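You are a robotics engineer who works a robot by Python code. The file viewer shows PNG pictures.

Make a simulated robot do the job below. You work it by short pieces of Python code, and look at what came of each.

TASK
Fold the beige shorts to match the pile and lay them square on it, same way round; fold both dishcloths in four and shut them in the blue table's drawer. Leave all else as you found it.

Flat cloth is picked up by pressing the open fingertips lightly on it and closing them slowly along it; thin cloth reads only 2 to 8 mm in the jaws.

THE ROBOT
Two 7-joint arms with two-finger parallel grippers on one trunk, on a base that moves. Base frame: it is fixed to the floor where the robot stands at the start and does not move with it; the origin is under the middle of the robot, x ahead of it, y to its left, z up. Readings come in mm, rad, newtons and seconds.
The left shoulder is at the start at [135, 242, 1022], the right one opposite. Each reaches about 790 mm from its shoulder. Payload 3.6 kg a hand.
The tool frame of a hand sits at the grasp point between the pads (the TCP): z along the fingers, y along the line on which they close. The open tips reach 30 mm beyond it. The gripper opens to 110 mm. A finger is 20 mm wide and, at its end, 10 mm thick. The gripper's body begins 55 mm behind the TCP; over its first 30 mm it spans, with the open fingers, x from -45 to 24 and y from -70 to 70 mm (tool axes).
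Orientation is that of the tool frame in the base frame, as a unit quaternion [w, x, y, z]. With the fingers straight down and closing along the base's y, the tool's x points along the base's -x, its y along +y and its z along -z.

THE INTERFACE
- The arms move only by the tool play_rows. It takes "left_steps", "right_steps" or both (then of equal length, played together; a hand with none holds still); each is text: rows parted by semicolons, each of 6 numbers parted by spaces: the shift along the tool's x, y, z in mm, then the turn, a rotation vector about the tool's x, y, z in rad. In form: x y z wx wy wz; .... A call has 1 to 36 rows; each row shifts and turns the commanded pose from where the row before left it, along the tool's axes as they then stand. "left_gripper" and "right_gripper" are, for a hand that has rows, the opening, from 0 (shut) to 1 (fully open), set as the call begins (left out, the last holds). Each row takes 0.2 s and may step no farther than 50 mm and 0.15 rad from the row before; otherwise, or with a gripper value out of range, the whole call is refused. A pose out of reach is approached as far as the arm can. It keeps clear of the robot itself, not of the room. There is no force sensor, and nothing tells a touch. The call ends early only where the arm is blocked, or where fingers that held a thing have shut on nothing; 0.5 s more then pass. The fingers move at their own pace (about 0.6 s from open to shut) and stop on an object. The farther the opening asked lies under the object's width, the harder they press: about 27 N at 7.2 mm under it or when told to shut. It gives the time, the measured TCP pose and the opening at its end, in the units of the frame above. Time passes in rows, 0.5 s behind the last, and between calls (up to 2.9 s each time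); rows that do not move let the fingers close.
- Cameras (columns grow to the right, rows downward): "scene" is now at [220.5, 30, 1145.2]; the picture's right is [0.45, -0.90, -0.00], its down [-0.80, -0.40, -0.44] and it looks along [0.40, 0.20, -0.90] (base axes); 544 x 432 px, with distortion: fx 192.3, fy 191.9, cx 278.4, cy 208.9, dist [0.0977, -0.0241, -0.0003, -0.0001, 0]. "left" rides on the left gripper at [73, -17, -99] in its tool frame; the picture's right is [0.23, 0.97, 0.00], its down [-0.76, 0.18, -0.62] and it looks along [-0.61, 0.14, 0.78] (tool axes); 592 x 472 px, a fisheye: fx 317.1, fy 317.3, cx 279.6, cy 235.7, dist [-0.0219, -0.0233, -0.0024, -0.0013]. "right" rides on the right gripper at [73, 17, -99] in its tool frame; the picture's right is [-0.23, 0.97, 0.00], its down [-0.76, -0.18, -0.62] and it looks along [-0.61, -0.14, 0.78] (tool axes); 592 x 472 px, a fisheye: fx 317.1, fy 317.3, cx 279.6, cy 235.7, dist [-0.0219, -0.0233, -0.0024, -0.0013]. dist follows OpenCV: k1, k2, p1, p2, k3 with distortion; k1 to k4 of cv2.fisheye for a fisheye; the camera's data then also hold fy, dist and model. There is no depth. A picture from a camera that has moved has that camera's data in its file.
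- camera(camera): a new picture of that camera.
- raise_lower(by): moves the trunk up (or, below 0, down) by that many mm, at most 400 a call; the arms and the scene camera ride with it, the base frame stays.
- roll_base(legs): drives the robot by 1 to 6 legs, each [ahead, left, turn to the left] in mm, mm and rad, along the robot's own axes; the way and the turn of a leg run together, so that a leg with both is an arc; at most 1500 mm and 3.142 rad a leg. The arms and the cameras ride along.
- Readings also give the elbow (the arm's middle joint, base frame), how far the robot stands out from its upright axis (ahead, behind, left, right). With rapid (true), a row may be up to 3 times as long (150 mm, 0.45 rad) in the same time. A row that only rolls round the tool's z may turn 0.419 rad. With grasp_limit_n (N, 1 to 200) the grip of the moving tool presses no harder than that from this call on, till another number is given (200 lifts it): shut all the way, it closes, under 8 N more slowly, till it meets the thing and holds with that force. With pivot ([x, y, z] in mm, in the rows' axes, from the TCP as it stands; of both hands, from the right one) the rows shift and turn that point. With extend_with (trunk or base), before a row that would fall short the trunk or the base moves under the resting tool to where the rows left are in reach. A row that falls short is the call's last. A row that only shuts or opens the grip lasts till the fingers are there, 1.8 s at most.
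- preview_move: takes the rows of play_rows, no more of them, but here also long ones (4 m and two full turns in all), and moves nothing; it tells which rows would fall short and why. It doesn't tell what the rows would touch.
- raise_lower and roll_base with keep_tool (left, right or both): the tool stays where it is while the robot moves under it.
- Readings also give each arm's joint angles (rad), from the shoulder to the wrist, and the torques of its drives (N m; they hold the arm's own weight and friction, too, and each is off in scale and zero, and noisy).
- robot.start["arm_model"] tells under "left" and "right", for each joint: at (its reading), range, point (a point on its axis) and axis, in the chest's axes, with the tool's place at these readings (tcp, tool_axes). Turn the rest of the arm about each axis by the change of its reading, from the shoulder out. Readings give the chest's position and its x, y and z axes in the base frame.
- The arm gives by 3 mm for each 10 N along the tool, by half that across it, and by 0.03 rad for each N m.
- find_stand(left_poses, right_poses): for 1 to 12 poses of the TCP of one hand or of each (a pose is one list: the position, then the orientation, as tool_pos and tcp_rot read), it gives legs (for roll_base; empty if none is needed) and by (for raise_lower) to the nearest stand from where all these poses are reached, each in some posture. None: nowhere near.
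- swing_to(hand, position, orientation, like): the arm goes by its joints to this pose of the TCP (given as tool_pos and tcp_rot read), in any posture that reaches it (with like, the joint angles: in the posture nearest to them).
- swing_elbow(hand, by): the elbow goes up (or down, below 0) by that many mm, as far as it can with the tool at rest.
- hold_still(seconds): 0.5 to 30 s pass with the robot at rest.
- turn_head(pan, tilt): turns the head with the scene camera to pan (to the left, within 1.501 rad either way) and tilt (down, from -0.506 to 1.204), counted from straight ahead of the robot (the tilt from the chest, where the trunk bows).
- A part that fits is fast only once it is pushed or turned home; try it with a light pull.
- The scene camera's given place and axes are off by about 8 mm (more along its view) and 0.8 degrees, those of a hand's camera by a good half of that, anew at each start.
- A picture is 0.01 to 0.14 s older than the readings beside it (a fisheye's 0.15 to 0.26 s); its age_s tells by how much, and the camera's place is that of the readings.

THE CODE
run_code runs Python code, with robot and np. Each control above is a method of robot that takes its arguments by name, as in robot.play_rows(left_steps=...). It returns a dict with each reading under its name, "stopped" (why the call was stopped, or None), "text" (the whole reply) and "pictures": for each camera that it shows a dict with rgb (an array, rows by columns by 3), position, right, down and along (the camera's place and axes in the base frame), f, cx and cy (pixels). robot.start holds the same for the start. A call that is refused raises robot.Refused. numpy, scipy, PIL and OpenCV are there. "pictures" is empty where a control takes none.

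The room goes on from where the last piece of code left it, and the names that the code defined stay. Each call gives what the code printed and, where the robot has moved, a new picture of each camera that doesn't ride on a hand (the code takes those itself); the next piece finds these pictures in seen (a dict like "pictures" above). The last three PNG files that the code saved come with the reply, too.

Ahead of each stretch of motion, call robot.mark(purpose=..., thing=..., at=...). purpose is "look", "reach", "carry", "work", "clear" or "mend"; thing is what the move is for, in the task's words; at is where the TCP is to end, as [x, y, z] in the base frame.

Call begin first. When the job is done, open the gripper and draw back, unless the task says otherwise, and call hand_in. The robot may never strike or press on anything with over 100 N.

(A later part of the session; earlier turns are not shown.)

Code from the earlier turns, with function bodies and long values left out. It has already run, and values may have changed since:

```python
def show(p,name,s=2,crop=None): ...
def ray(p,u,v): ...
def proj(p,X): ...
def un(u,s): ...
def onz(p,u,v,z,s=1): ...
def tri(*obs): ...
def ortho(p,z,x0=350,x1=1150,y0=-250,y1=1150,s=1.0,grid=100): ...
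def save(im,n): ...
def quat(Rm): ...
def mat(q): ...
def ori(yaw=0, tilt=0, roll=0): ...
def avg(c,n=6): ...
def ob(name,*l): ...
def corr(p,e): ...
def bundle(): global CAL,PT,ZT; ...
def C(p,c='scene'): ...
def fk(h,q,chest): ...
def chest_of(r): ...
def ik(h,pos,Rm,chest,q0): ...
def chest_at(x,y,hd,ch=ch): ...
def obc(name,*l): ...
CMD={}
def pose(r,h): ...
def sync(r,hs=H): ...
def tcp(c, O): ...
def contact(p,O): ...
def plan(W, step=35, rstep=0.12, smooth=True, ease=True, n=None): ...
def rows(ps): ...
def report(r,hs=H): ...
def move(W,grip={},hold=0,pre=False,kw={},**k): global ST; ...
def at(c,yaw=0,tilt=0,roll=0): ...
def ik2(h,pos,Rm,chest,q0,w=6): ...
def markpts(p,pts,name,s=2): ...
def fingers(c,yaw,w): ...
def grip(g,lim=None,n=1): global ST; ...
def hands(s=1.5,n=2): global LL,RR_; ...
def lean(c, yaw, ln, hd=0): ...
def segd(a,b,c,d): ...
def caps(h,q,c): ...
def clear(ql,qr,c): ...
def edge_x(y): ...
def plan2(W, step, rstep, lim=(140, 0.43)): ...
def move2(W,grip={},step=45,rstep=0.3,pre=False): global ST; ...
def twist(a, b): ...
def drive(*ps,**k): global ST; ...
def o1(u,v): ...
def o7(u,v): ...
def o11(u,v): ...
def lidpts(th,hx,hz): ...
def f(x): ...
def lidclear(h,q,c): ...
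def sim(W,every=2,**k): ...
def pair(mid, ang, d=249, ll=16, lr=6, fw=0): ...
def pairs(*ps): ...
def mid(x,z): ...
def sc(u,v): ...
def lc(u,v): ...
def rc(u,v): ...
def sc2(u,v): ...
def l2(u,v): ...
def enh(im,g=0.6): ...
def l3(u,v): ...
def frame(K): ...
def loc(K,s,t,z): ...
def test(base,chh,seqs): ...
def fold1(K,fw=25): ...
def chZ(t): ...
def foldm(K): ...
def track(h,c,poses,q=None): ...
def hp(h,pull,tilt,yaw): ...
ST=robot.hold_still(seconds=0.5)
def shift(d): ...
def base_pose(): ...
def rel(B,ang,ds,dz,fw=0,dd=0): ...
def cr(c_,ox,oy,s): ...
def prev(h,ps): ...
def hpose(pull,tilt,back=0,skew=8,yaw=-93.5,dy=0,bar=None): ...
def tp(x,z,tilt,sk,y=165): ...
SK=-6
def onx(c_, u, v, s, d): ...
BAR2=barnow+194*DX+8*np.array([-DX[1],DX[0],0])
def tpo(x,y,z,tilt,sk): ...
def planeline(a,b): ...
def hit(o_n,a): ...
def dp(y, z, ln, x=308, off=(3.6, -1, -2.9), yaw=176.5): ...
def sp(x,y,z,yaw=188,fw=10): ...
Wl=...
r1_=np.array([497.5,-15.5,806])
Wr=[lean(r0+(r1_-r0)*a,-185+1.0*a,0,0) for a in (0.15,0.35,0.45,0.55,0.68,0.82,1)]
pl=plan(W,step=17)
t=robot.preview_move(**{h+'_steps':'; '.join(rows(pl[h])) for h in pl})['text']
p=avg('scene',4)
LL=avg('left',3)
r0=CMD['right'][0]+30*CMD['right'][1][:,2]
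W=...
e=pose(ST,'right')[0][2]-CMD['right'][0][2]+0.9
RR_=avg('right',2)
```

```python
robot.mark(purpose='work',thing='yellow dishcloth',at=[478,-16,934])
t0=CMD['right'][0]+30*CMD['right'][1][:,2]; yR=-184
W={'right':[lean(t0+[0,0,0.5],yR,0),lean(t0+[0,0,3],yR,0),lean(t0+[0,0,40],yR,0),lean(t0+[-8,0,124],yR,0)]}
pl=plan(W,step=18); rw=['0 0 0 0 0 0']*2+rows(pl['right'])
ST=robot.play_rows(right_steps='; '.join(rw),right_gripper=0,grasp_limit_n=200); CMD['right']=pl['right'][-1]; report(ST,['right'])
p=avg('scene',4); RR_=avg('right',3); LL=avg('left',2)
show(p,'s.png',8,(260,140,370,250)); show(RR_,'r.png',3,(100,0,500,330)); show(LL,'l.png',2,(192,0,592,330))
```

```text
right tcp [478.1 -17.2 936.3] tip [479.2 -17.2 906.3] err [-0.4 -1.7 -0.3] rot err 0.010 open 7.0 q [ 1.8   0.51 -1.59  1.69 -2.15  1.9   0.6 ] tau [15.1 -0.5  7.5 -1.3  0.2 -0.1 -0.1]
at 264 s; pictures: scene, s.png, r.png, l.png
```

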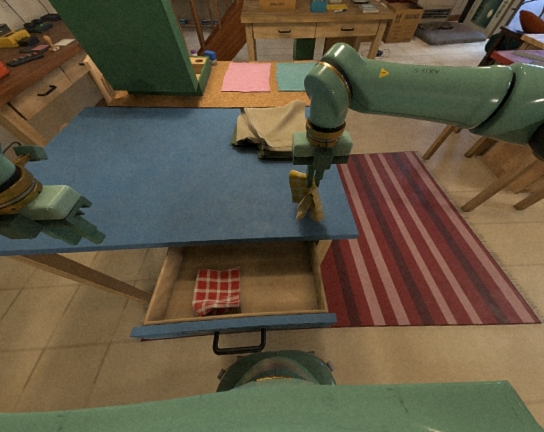

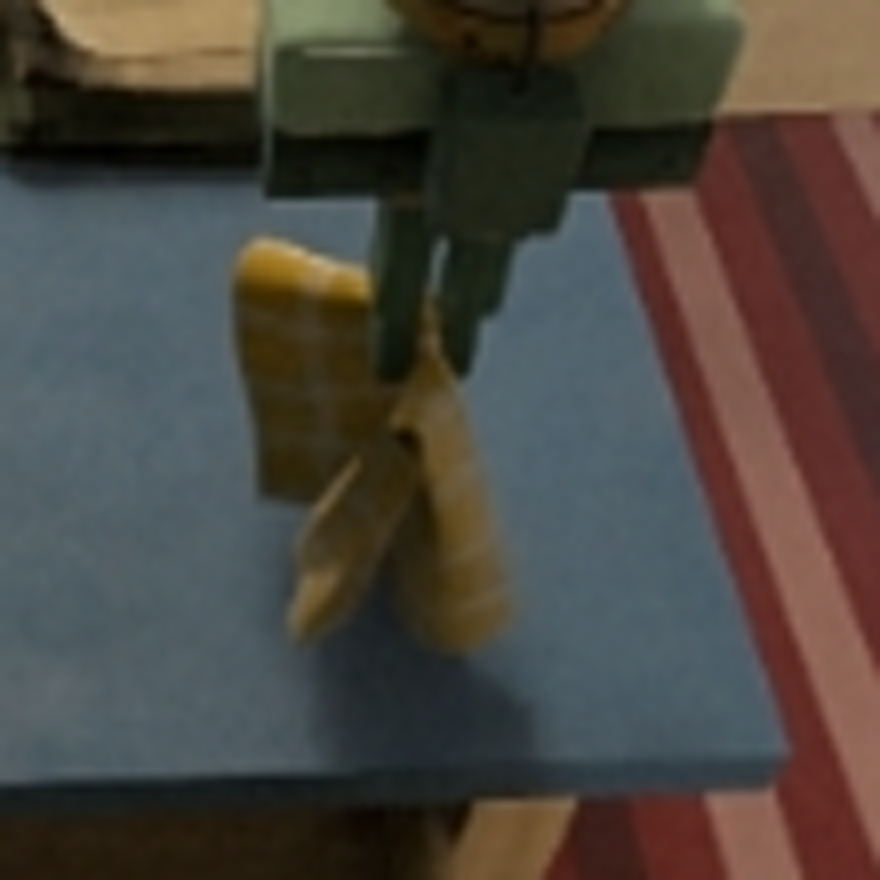

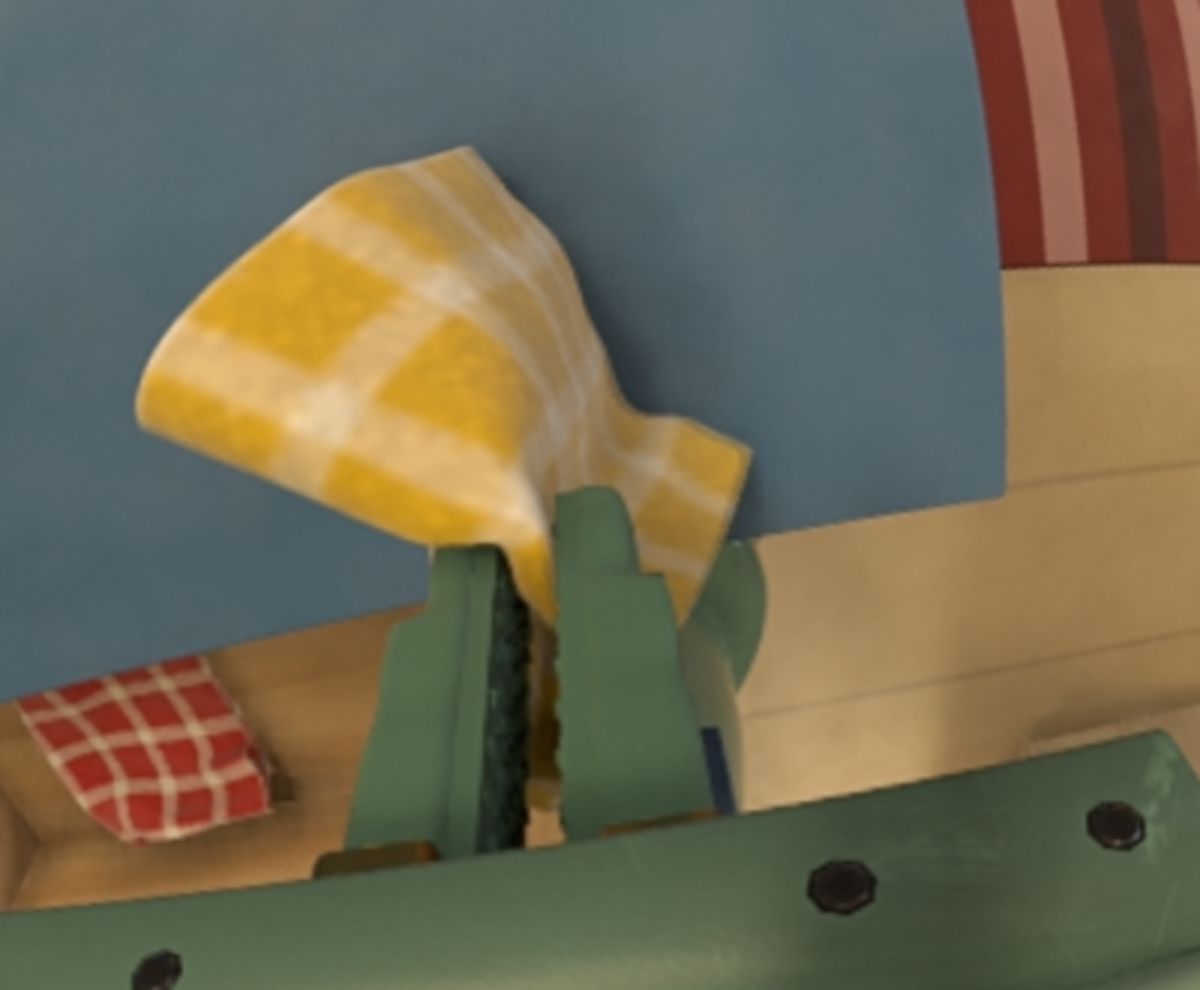

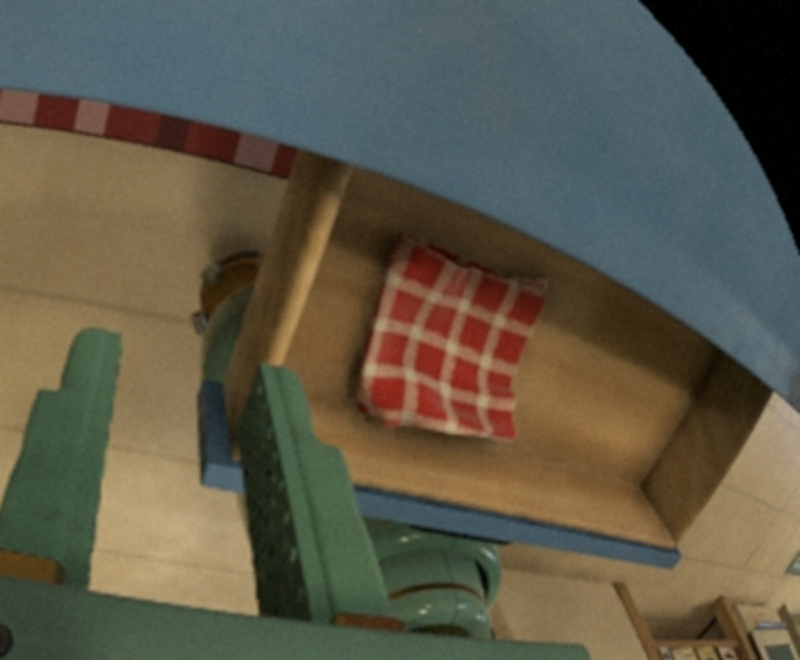

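```python
def dq(y,z,ln,x=309,off=(0.8,1.6,0.6),yaw=-183.5):
    return lean(np.array([x+(y-250)*0.061,y,z])+off,yaw,ln,86.5)
W1={'right':[dq(50,910,6,415),dq(130,892,15,340),dq(178,835,24,312),dq(176,792,27)]}
W2={'right':[dq(160,777,27),dq(132,765,27),dq(94,734,25),dq(58,699,22)]}
Wall={'right':W1['right']+W2['right']}
sim(Wall,every=3,step=25); move(Wall,step=25,pre=True)
```

```text
0 [[478.0, -16.0, 907.0]] lid (641, 'cam') arms (328, 'body', 'body') {'right': np.float64(0.0)} [ 176.  653. 1153.]
3 [[438.0, 19.0, 910.0]] lid (641, 'cam') arms (291, 'body', 'body') {'right': np.float64(0.0)} [ 176.  653. 1153.]
6 [[387.0, 69.0, 910.0]] lid (641, 'cam') arms (246, 'body', 'body') {'right': np.float64(0.0)} [ 176.  653. 1153.]
9 [[340.0, 123.0, 896.0]] lid (641, 'cam') arms (206, 'body', 'body') {'right': np.float64(0.0)} [ 176.  653. 1153.]
12 [[312.0, 173.0, 854.0]] lid (641, 'cam') arms (180, 'body', 'body') {'right': np.float64(0.1)} [ 176.  653. 1153.]
15 [[305.0, 176.0, 789.0]] lid (641, 'cam') arms (208, 'body', 'body') {'right': np.float64(0.2)} [ 176.  653. 1153.]
18 [[302.0, 116.0, 753.0]] lid (641, 'cam') arms (274, 'body', 'body') {'right': np.float64(0.2)} [ 176.  653. 1153.]
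21 [[299.0, 67.0, 707.0]] lid (641, 'cam') arms (331, 'body', 'body') {'right': np.float64(0.3)} [ 176.  653. 1153.]
22 [[298.0, 60.0, 700.0]] lid (641, 'cam') arms (339, 'body', 'body') {'right': np.float64(0.3)} [ 176.  653. 1153.]
22 rows: every row is in reach
at 264 s; pictures: scene
```

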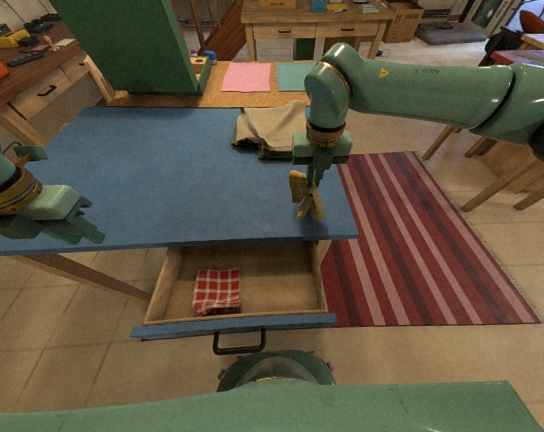

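```python
robot.mark(purpose='carry',thing='yellow dishcloth',at=[297,47,727])
move(W1,step=25); print('out of reach' in ST['text'])
p=avg('scene',3); show(enh(p['rgb'],0.8),'s.png',6,(150,200,370,345)); RR_=avg('right',2); LL=avg('left',2)
show(enh(RR_['rgb'],0.8),'r.png',2,(60,0,560,340)); show(enh(LL['rgb'],0.8),'l.png',4,(340,80,592,300))
```

```text
right tcp [304.6 163.3 819. ] tip [306.5 176.8 792.3] err [ 0.1 -0.7 -0.3] rot err 0.008 open 7.0 q [ 1.23  0.33 -1.54  2.11 -2.6   1.47  1.34] tau [10.  -1.2  6.5  1.6  0.  -0.3 -0. ]
False
at 268 s; pictures: scene, s.png, r.png, l.png
```

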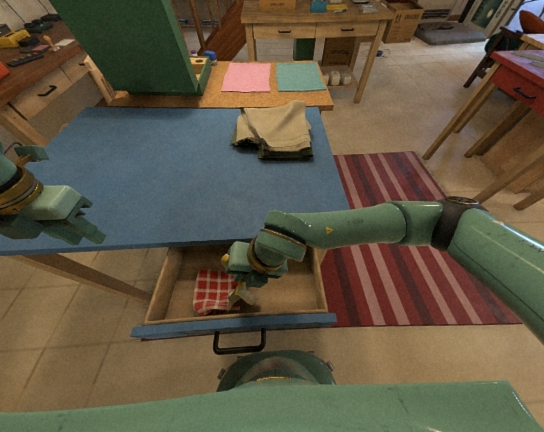

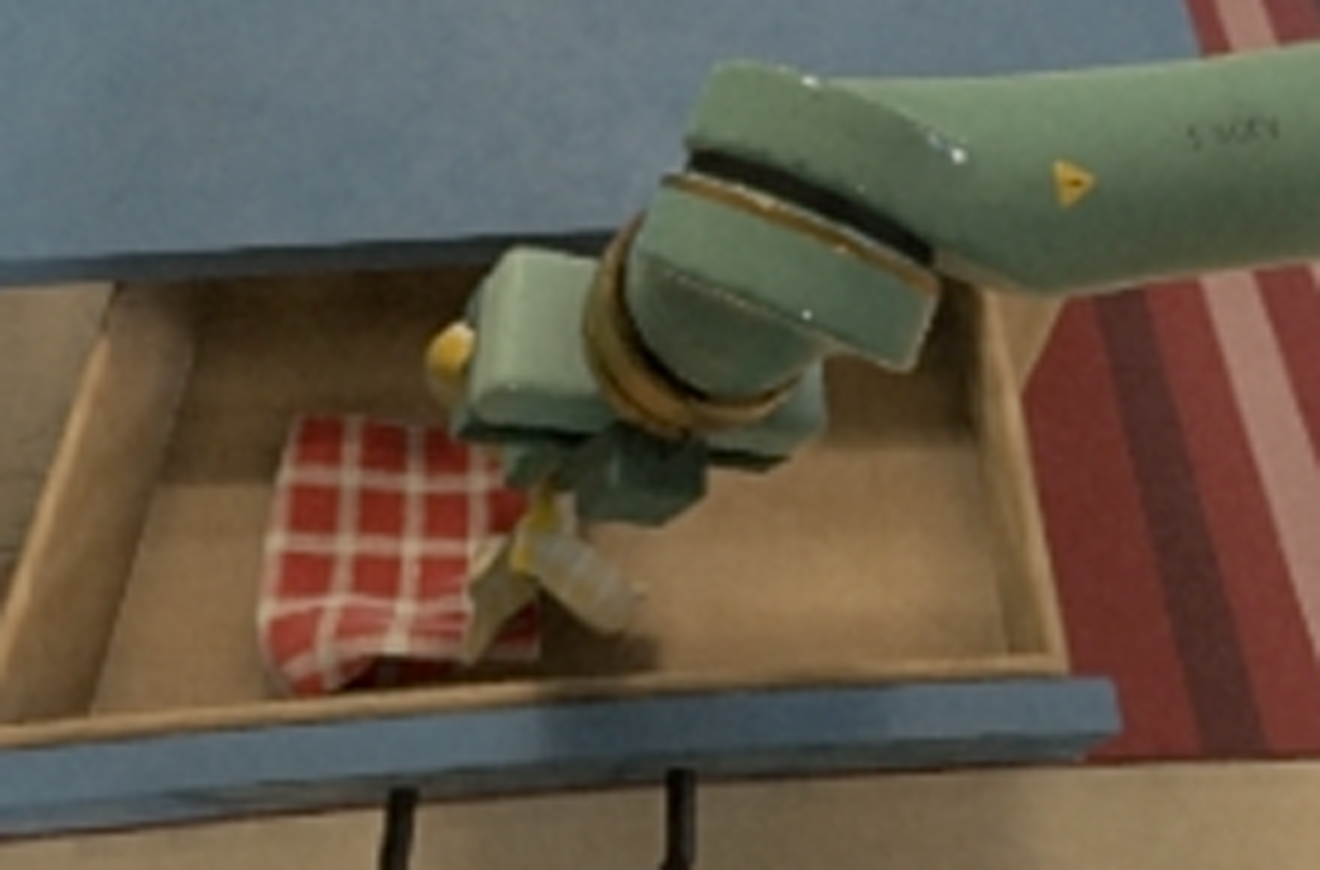

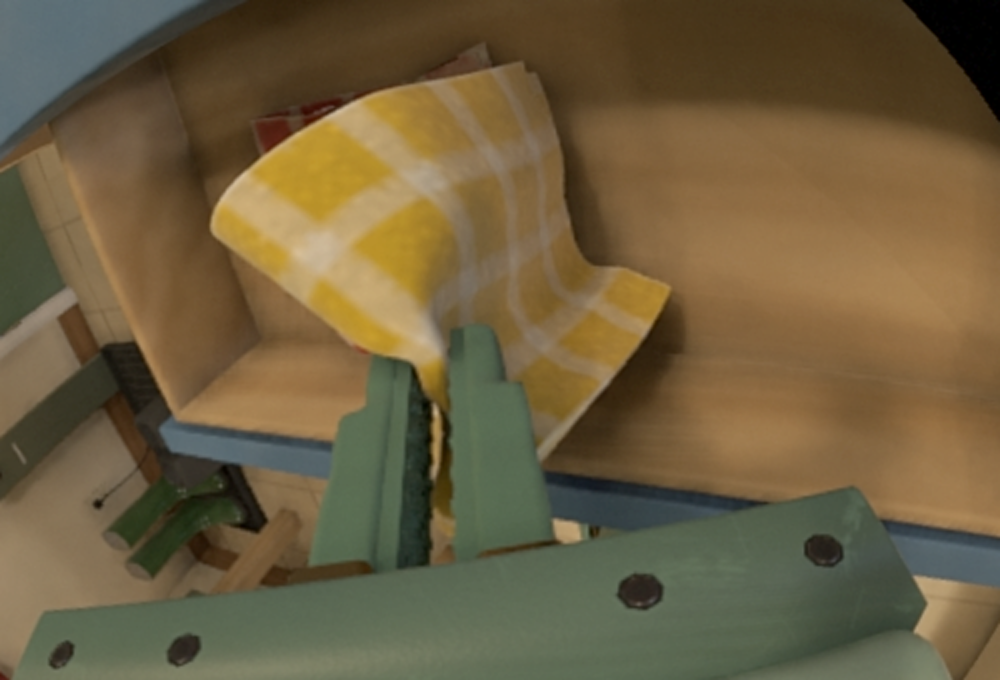

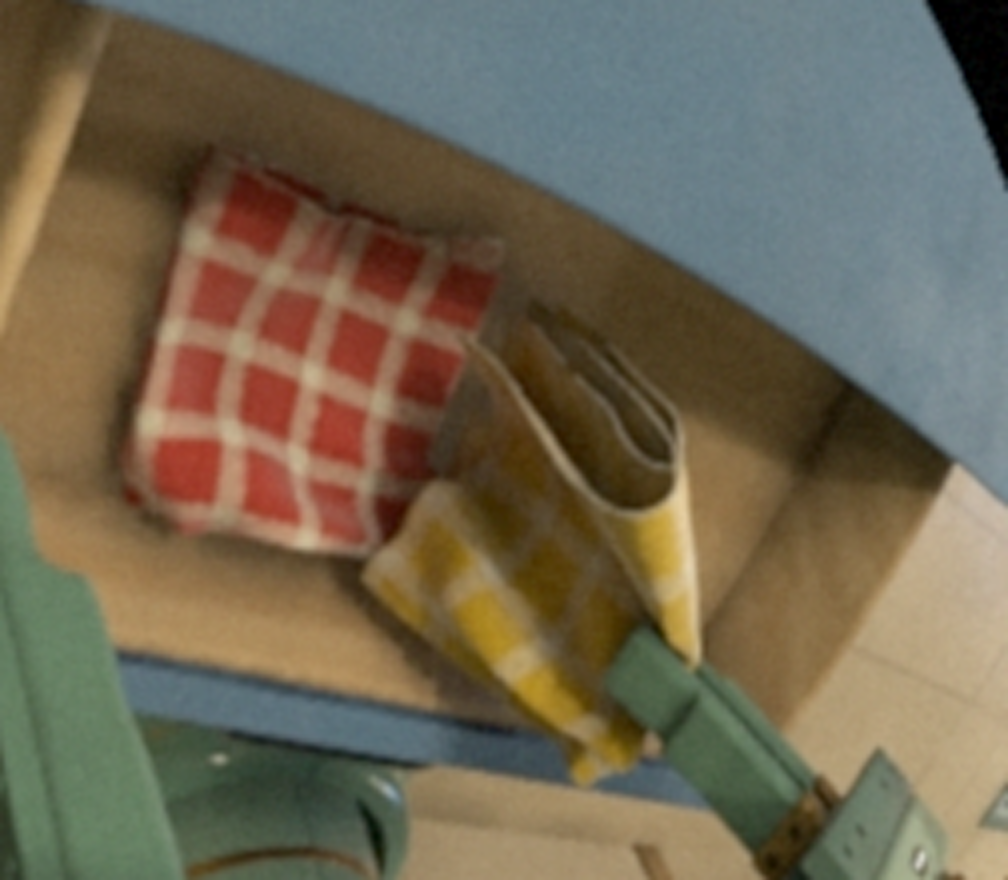

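```python
W2={'right':[dq(165,777,27),dq(130,767,27),dq(92,735,25),dq(57,699,22)]}
move(W2,step=16); print('out of reach' in ST['text'])
p=avg('scene',3); show(enh(p['rgb'],0.8),'s.png',6,(150,200,370,345)); RR_=avg('right',2); LL=avg('left',2)
show(enh(RR_['rgb'],0.8),'r.png',2,(60,0,560,340)); show(enh(LL['rgb'],0.8),'l.png',4,(340,80,592,300))
```

```text
right tcp [296.4  46.7 727.3] tip [298.   57.9 699.5] err [-0.9 -0.7 -0.1] rot err 0.008 open 7.0 q [ 1.08  0.67 -1.62  2.13 -2.63  1.27  1.17] tau [ 8.6  1.1  5.4  2.   0.1 -0.3 -0.1]
False
at 271 s; pictures: scene, s.png, r.png, l.png
```

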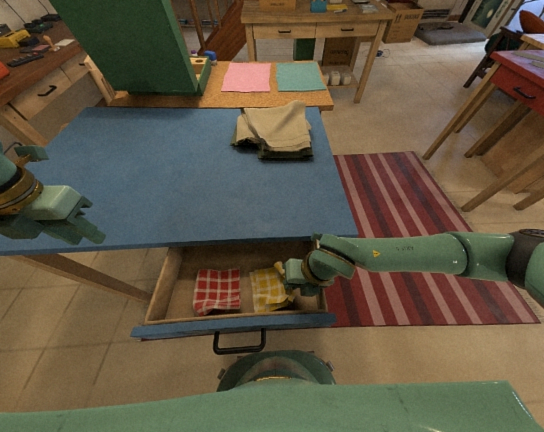

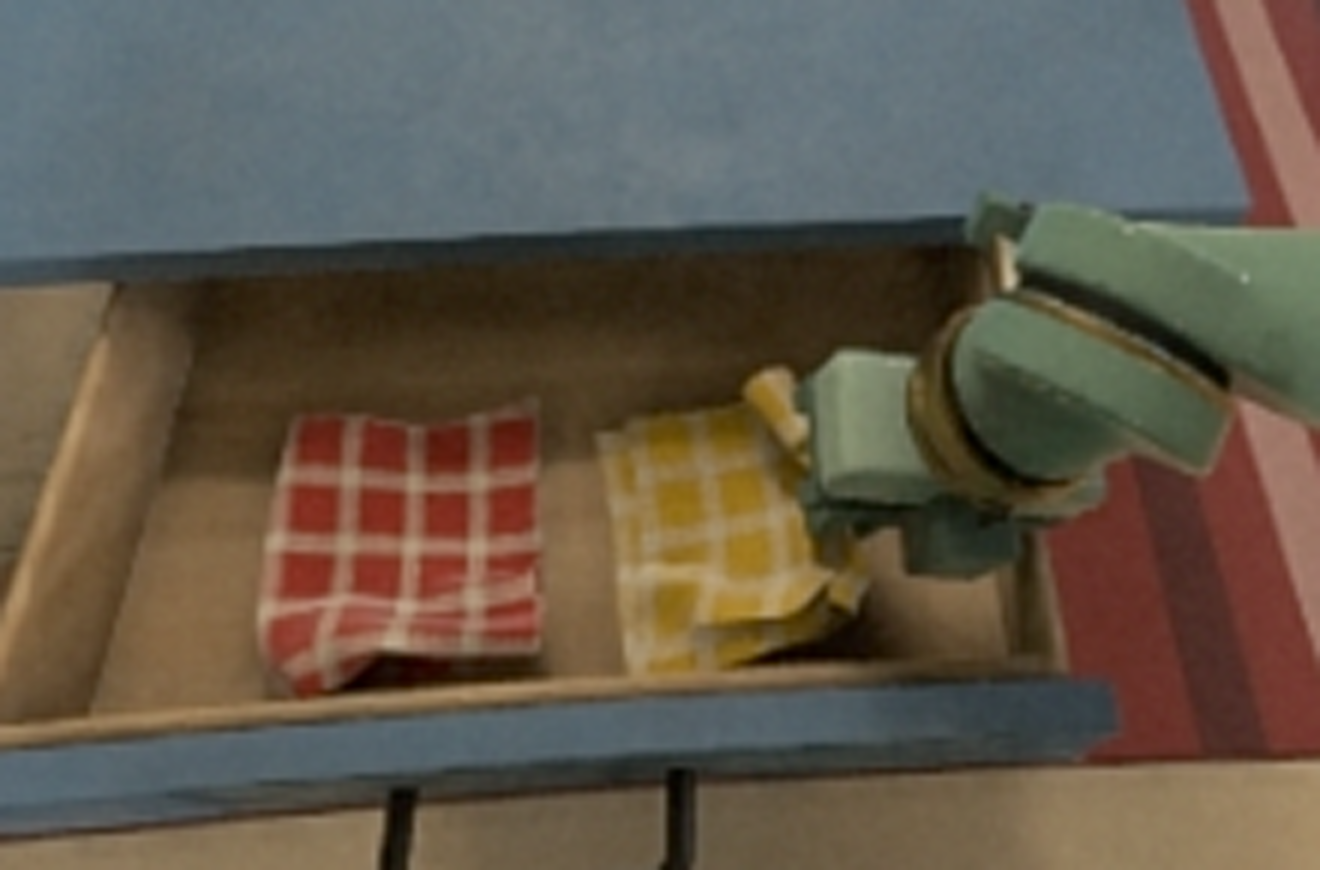

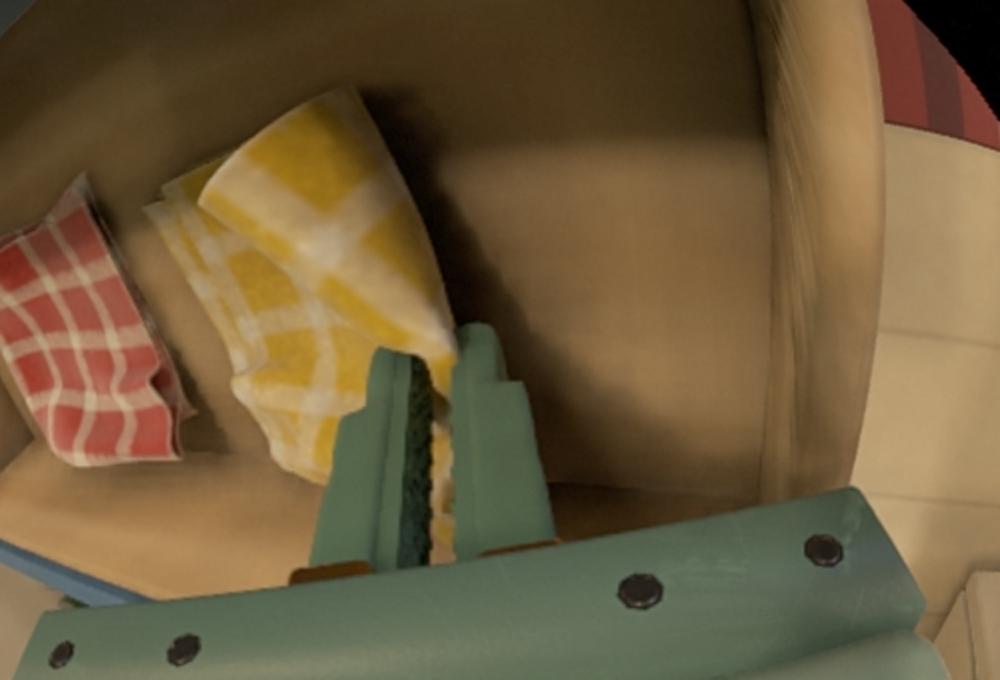

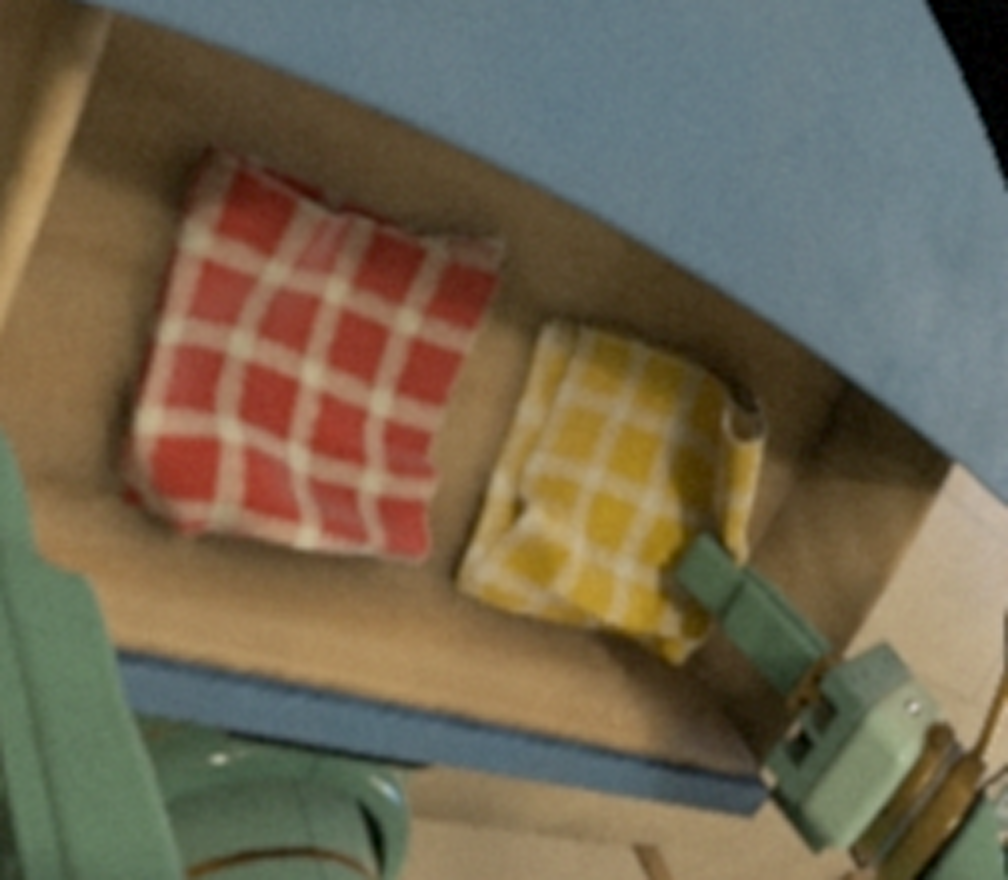

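```python
robot.mark(purpose='clear',thing='yellow dishcloth',at=[305,50,815])
move({'right':[dq(54,698,24,309,yaw=-198)]},step=8,rstep=0.1)
move({'right':[dq(53,700,22,309,yaw=-198)]},grip={'right':28},step=5,ease=False,hold=1)
move({'right':[dq(42,713,18,309,yaw=-196),dq(38,748,12,309,yaw=-190),dq(50,792,5,312)]},step=20); print('out of reach' in ST['text'])
p=avg('scene',4); show(enh(p['rgb'],0.8),'s.png',8,(185,240,335,330)); RR_=avg('right',3); LL=avg('left',3)
show(enh(RR_['rgb'],0.8),'r.png',3,(60,0,460,320)); show(enh(LL['rgb'],0.8),'l.png',4,(340,80,592,300))
```

```text
right tcp [296.1  42.8 726.1] tip [306.4  52.  697.7] err [-1.  -0.6  0.1] rot err 0.006 open 7.0 q [ 1.01  0.7  -1.56  2.14 -2.64  1.26  1.37] tau [ 7.4  1.5  5.   1.9  0.1 -0.4 -0.1]
right tcp [295.6  42.7 728.4] tip [305.9  51.1 699.7] err [-1.5 -0.7 -0. ] rot err 0.008 open 27.8 q [ 1.03  0.68 -1.57  2.14 -2.65  1.31  1.38] tau [ 9.1  0.7  5.4  1.9  0.3 -0.3 -0.1]
right tcp [299.5  48.5 822.5] tip [300.9  51.  792.6] err [-0.9 -0.5  0. ] rot err 0.011 open 27.8 q [ 1.42  0.48 -1.64  2.24 -2.54  1.81  1.22] tau [11.2 -0.3  6.5  0.2  0.2 -0.2 -0.1]
False
at 274 s; pictures: scene, s.png, r.png, l.png
```

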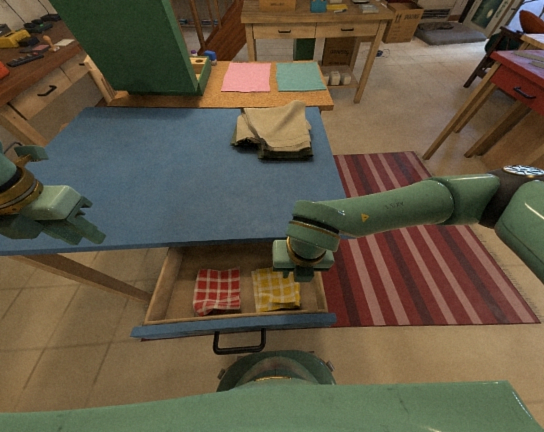

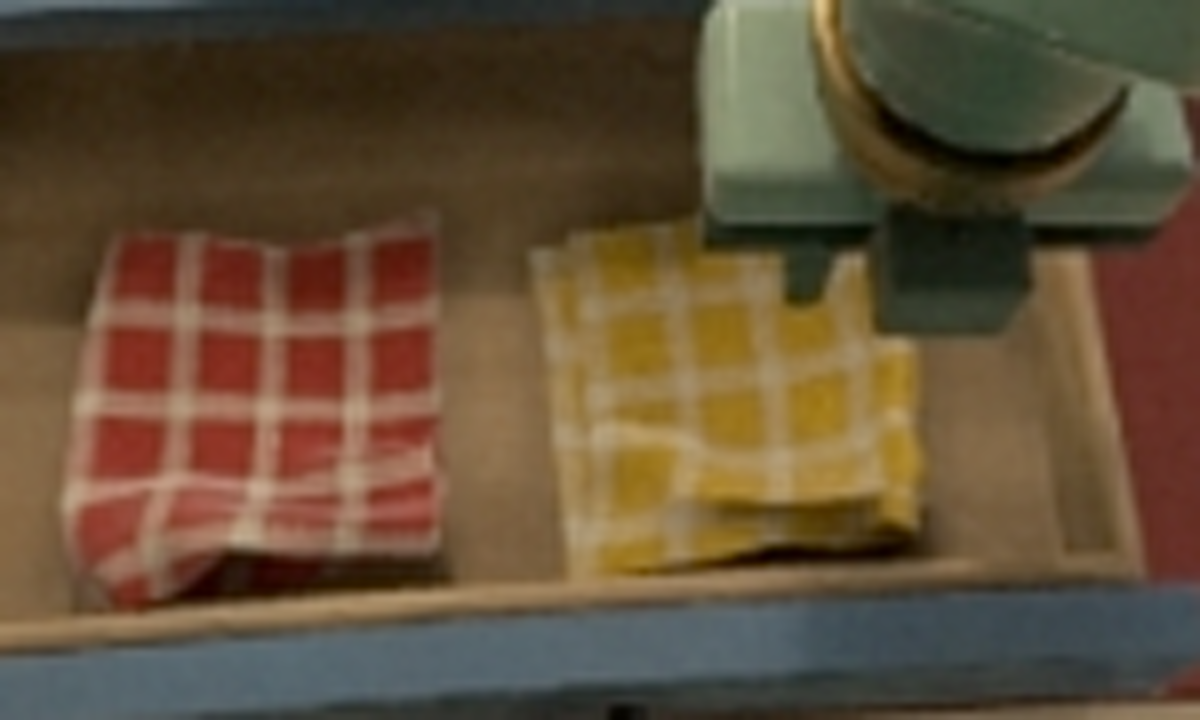

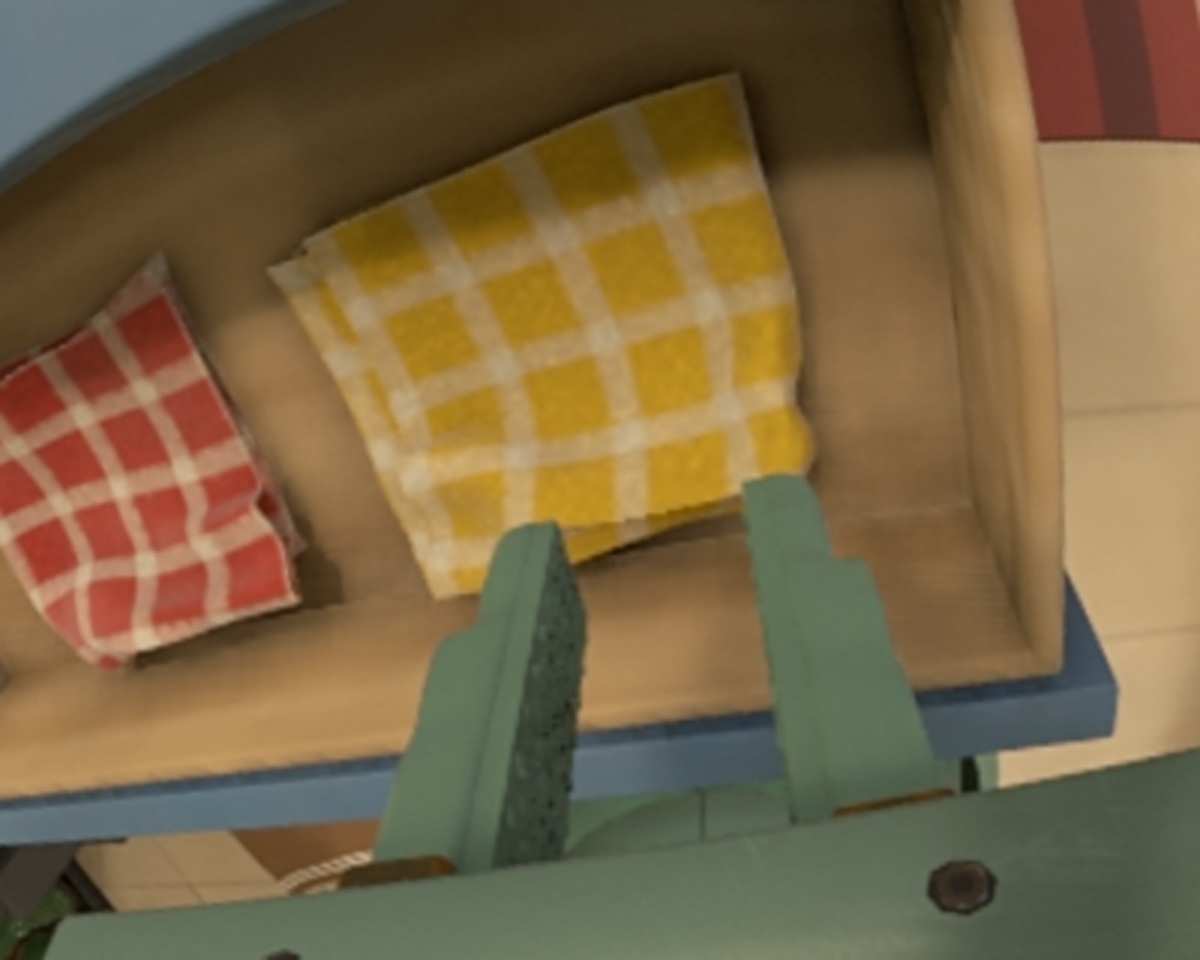

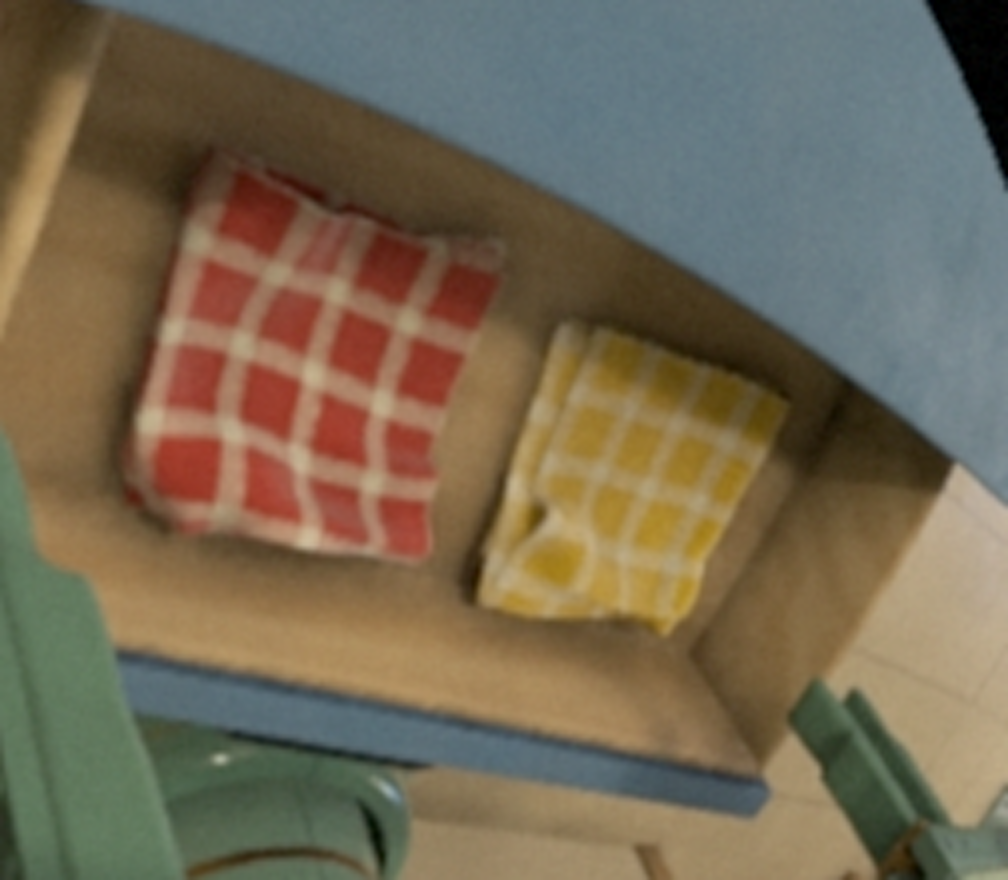

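```python
R10=C(RR_,'right'); S10=C(p); L10=C(LL,'left'); r10=cr(R10,60,0,3); s10=cr(S10,185,240,8); l10=cr(L10,340,80,4)
for n,o in [('Y far left low',(s10(530,252),r10(270,268),l10(562,325))),('Y far right',(r10(738,75),l10(790,400))),('Y near left',(s10(572,578),r10(435,597),l10(476,603))),('Y near right',(s10(918,528),l10(668,630))),
            ('Y bump',(s10(600,428),r10(410,470),l10(560,515))),('Y ridge',(s10(782,470),r10(632,440))),('R near right',(s10(438,548),r10(298,600),l10(430,557))),('R ridge',(s10(352,535),r10(218,605))),('R ridge2',(s10(258,530),r10(147,638)))]:
    print(n,tri(*o))
save(np.hstack([ortho(L10,682,220,420,-30,400,2,50),ortho(R10,686,220,420,-30,400,2,50)]),'o.png')
Wr=[lean([290,85,800],-160,4,86.5),lean([250,140,795],-120,6,-120),tpo(205,172,775,-9,-12),tpo(183,179,742,-11,-13),tpo(177,179.5,714,-8,-13),hpose(226,-5,0,-12,dy=-8,bar=BAR2)]
print([ (P_+30*O[:,2]).round(1) for P_,O in Wr[-1:]])
move({'right':Wr},step=22,rstep=0.14,pre=True)
Wp=[hpose(210,-1,0,-10,dy=-8,bar=BAR2),hpose(190,3,0,-8,dy=-8,bar=BAR2),hpose(150,7,0,SK,dy=-8,bar=BAR2),hpose(90,17,0,SK,dy=-8,bar=BAR2),hpose(45,25,0,SK,dy=-8,bar=BAR2),hpose(12,30,0,SK,dy=-8,bar=BAR2)]
move({'right':Wr+Wp},step=25,rstep=0.14,pre=True)
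```

```text
Y far left low (array([359. , 162. , 670.7]), [5.0, 3.2, 2.8])
Y far right (array([369.3,  18.5, 674.8]), [0.4, 0.4])
Y near left (array([246.3, 149.5, 685.3]), [3.5, 2.3, 2.0])
Y near right (array([250.8,  35.9, 686.9]), [4.5, 4.5])
Y bump (array([291.1, 136.9, 688.8]), [5.7, 2.1, 4.4])
Y ridge (array([272.8,  78.7, 663. ]), [1.6, 1.6])
R near right (array([262. , 190.3, 692.4]), [6.5, 1.4, 5.7])
R ridge (array([266.3, 224.5, 685.9]), [0.3, 0.3])
R ridge2 (array([268.7, 251.5, 698.1]), [0.3, 0.3])
[array([174.6, 179.5, 690.2])]
19 rows: every row is in reach
28 rows: every row is in reach
at 274 s; pictures: scene, o.png
```

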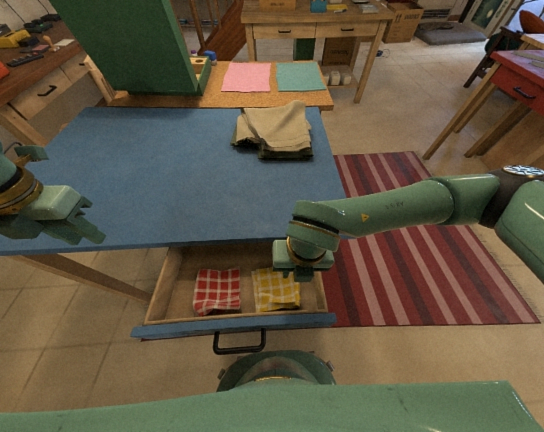

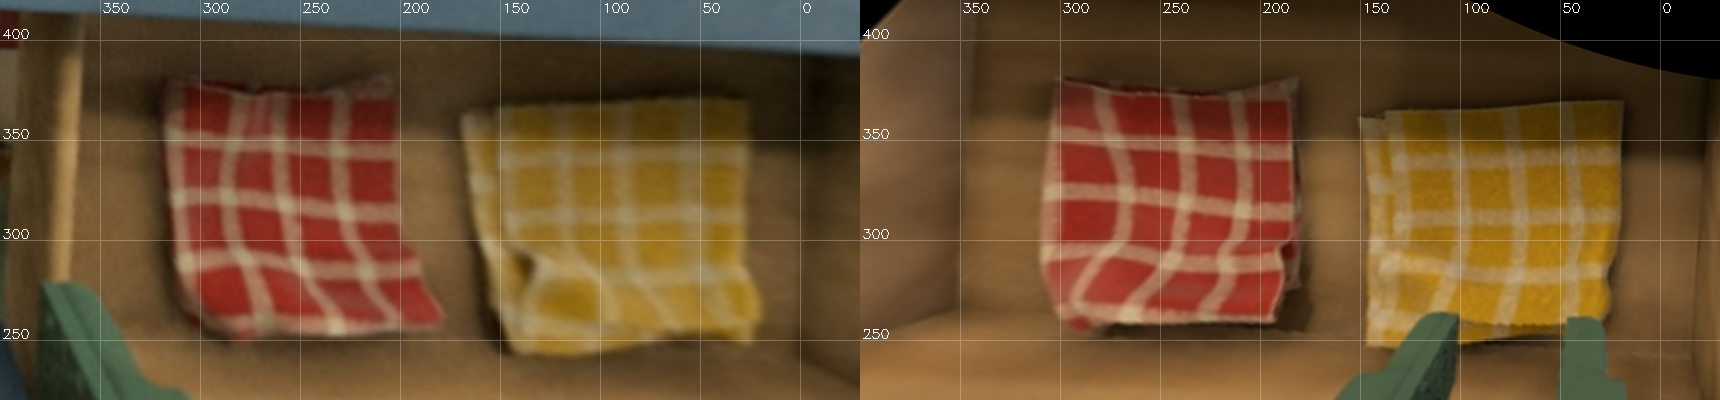

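```python
robot.mark(purpose='reach',thing="blue table's drawer",at=[177,186,719])
move({'right':Wr},grip={'right':25},step=22,rstep=0.14); print('out of reach' in ST['text'])
RR_=avg('right',2); show(RR_,'r.png',1.6)
```

```text
right tcp [177.1 185.4 719.9] tip [174.5 189.1 688.6] err [-0.4 -0.1  0.4] rot err 0.005 open 25.0 q [ 1.43 -0.33 -2.1   1.72 -2.26  1.62  0.1 ] tau [ 8.  -2.8  6.2  0.5  0.3 -0.1 -0. ]
False
at 278 s; pictures: scene, r.png
```

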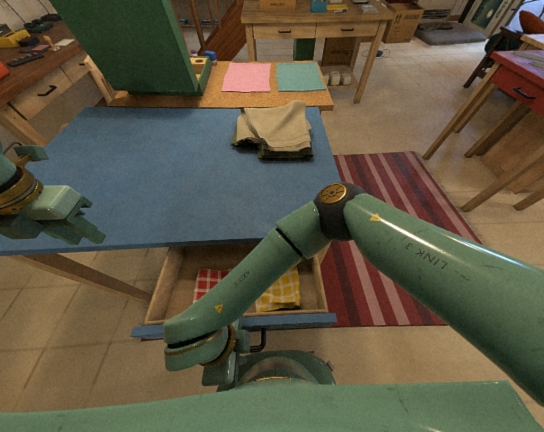

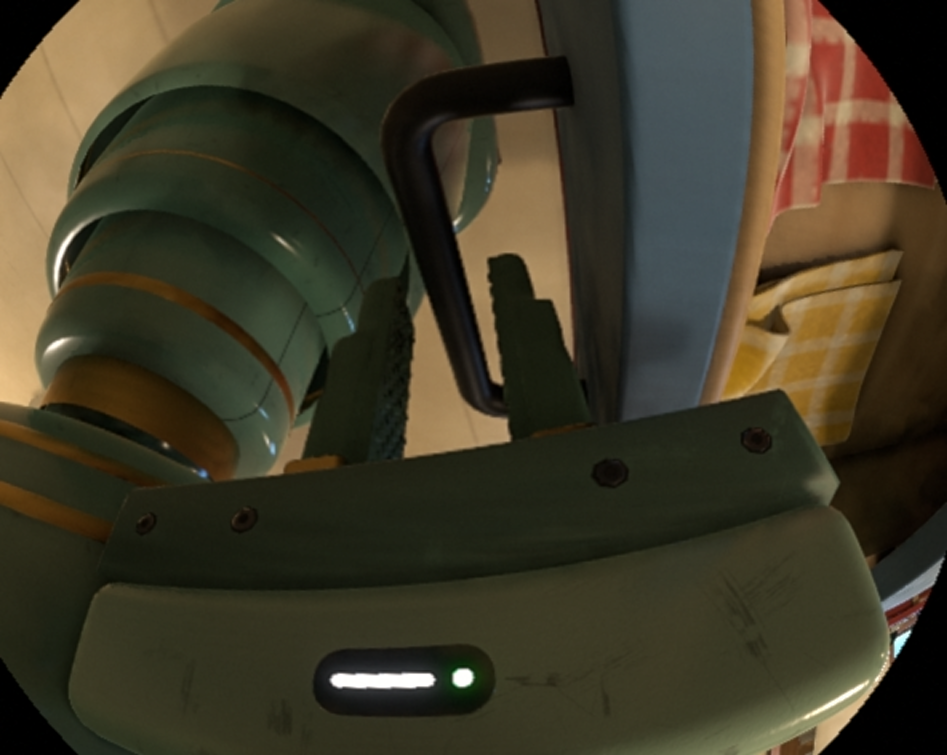

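```python
grip({'right':0},lim=15)
robot.mark(purpose='work',thing="blue table's drawer",at=[393,171,717])
pl=plan({'right':Wp},step=22)['right']
tail=[hpose(d,t,0,SK,dy=-8,bar=BAR2) for d,t in ((6,30.5),(2,31),(-1,31))]
ps=pl+tail
t=robot.preview_move(right_steps='; '.join(rows(ps)))['text']; print(t)
if 'every row' in t:
    ST=robot.play_rows(right_steps='; '.join(rows(ps))); CMD['right']=ps[-1]; report(ST,['right']); print('out of reach' in ST['text'])
    RR_=avg('right',3); show(enh(RR_['rgb'],0.7),'r.png',1.6); P_,O=pose(ST,'right'); print('bar',P_+16*O[:,2])
```

```text
right tcp [177.2 185.8 720. ] tip [174.6 189.5 688.7] err [-0.3  0.3  0.5] rot err 0.005 open 11.9 q [ 1.43 -0.33 -2.1   1.72 -2.26  1.62  0.1 ] tau [ 7.1 -3.8  6.7  0.6  0.6 -0.1  0.2]
dt 1.4
every row is in reach
right tcp [390.2 170.9 717.7] tip [406.2 176.8 691.1] err [-4.2  0.3  0.2] rot err 0.012 open 11.9 q [ 1.62 -0.29 -2.26  1.54 -2.65  1.52  0.18] tau [15.2  1.9  4.5 -3.7 -1.4  0.4  0. ]
False
bar [398.141 168.772 703.974]
at 283 s; pictures: scene, r.png
```

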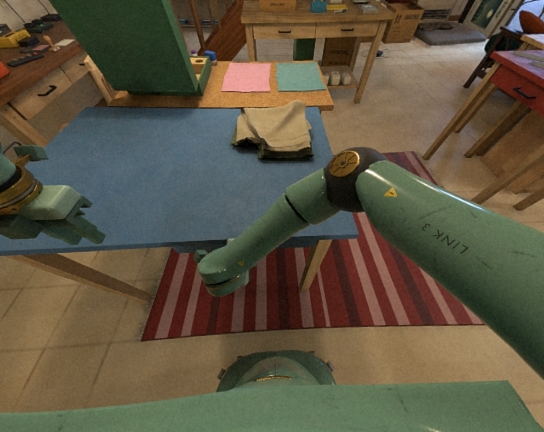

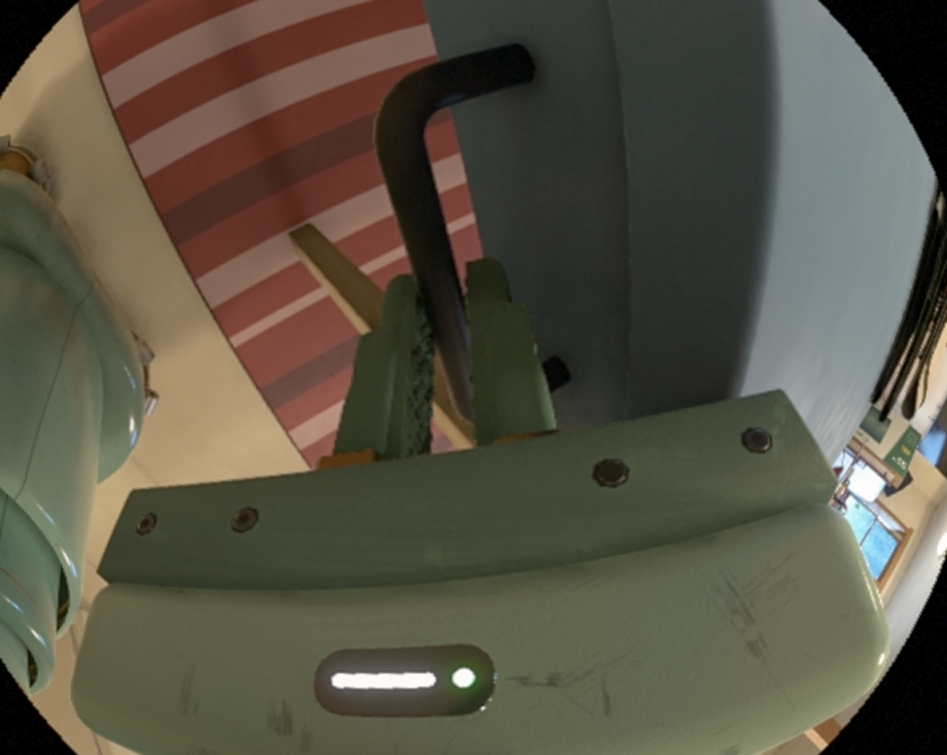

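```python
robot.mark(purpose='clear',thing="blue table's drawer",at=[310,-90,925])
move({'right':[hpose(3,31,1,SK,dy=-8,bar=BAR2)]},grip={'right':34},kw={'grasp_limit_n':200},step=6,ease=False,hold=1)
move({'right':[hpose(3,29,52,SK,dy=-8,bar=BAR2)]},step=25,ease=False)
l0=CMD['left'][0]+30*CMD['left'][1][:,2]
W={'right':[tpo(350,140,785,18,-4),tpo(325,30,860,6,0),lean([315,-90,895],-100,0,0)],
   'left':[lean(l0+[-10,0,2],177,0,0),lean(l0+[-30,0,5],177,0,0),lean(l0+[-45,0,8],177,0,0)]}
pl=plan(W,step=35); t=robot.preview_move(**{h+'_steps':'; '.join(rows(pl[h])) for h in pl})['text']; print(t)
```

```text
right tcp [389.2 170.6 717.7] tip [405.5 176.3 691.2] err [-0.7 -0.4 -0.7] rot err 0.006 open 33.8 q [ 1.62 -0.3  -2.27  1.55 -2.66  1.53  0.19] tau [10.9 -1.6  5.8 -0.6 -0.2  0.  -0.1]
right tcp [364.7 177.5 762.9] tip [380.1 183.4 735.9] err [-1.5 -0.3 -0.1] rot err 0.005 open 33.8 q [ 1.73 -0.3  -2.18  1.69 -2.59  1.62  0.2 ] tau [10.2 -1.1  5.6 -1.2 -0.   0.  -0.1]
every row is in reach
at 285 s; pictures: scene
```

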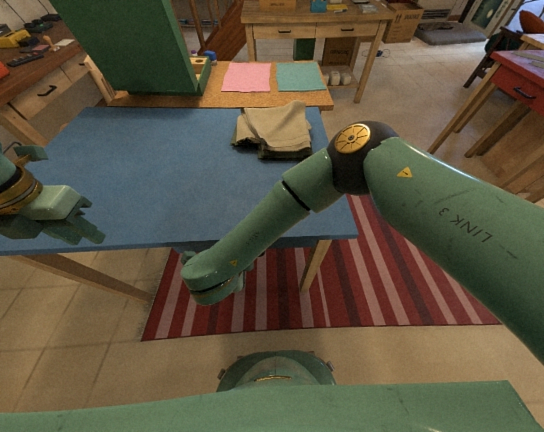

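```python
n1=4
ST=robot.play_rows(**{h+'_steps':'; '.join(rows(pl[h][:n1+1])) for h in pl},left_gripper=1)
print((pl['right'][n1][0]+30*pl['right'][n1][1][:,2]).round(), ST['stopped'])
ST=robot.play_rows(**{h+'_steps':'; '.join(rows(pl[h][n1:])) for h in pl},right_gripper=1)
for h in pl: CMD[h]=pl[h][-1]
report(ST)
pF=avg('scene',10); show(pF,'s.png',2.2); show(pF,'s2.png',9,(215,88,335,172)); show(enh(pF['rgb'],0.8),'s3.png',8,(165,225,325,265))
```

```text
[339. 108. 814.] None
left tcp [336.5 450.3 935.4] tip [336.8 450.3 905.4] err [-3.5  0.3  2.4] rot err 0.003 open 109.9 q [ 2.35  1.5  -2.15  2.39 -2.14  1.86  0.29] tau [ 6.7 -5.3  6.3 -0.  -0.   0.  -0.1]
right tcp [313.7 -90.5 924. ] tip [313.4 -91.1 894. ] err [-1.3 -0.5 -1. ] rot err 0.009 open 109.9 q [ 2.1   0.9  -1.96  2.42 -2.    1.59 -0.45] tau [10.1 -1.6  5.3 -1.8  0.1 -0.1 -0. ]
at 289 s; pictures: scene, s.png, s2.png, s3.png
```

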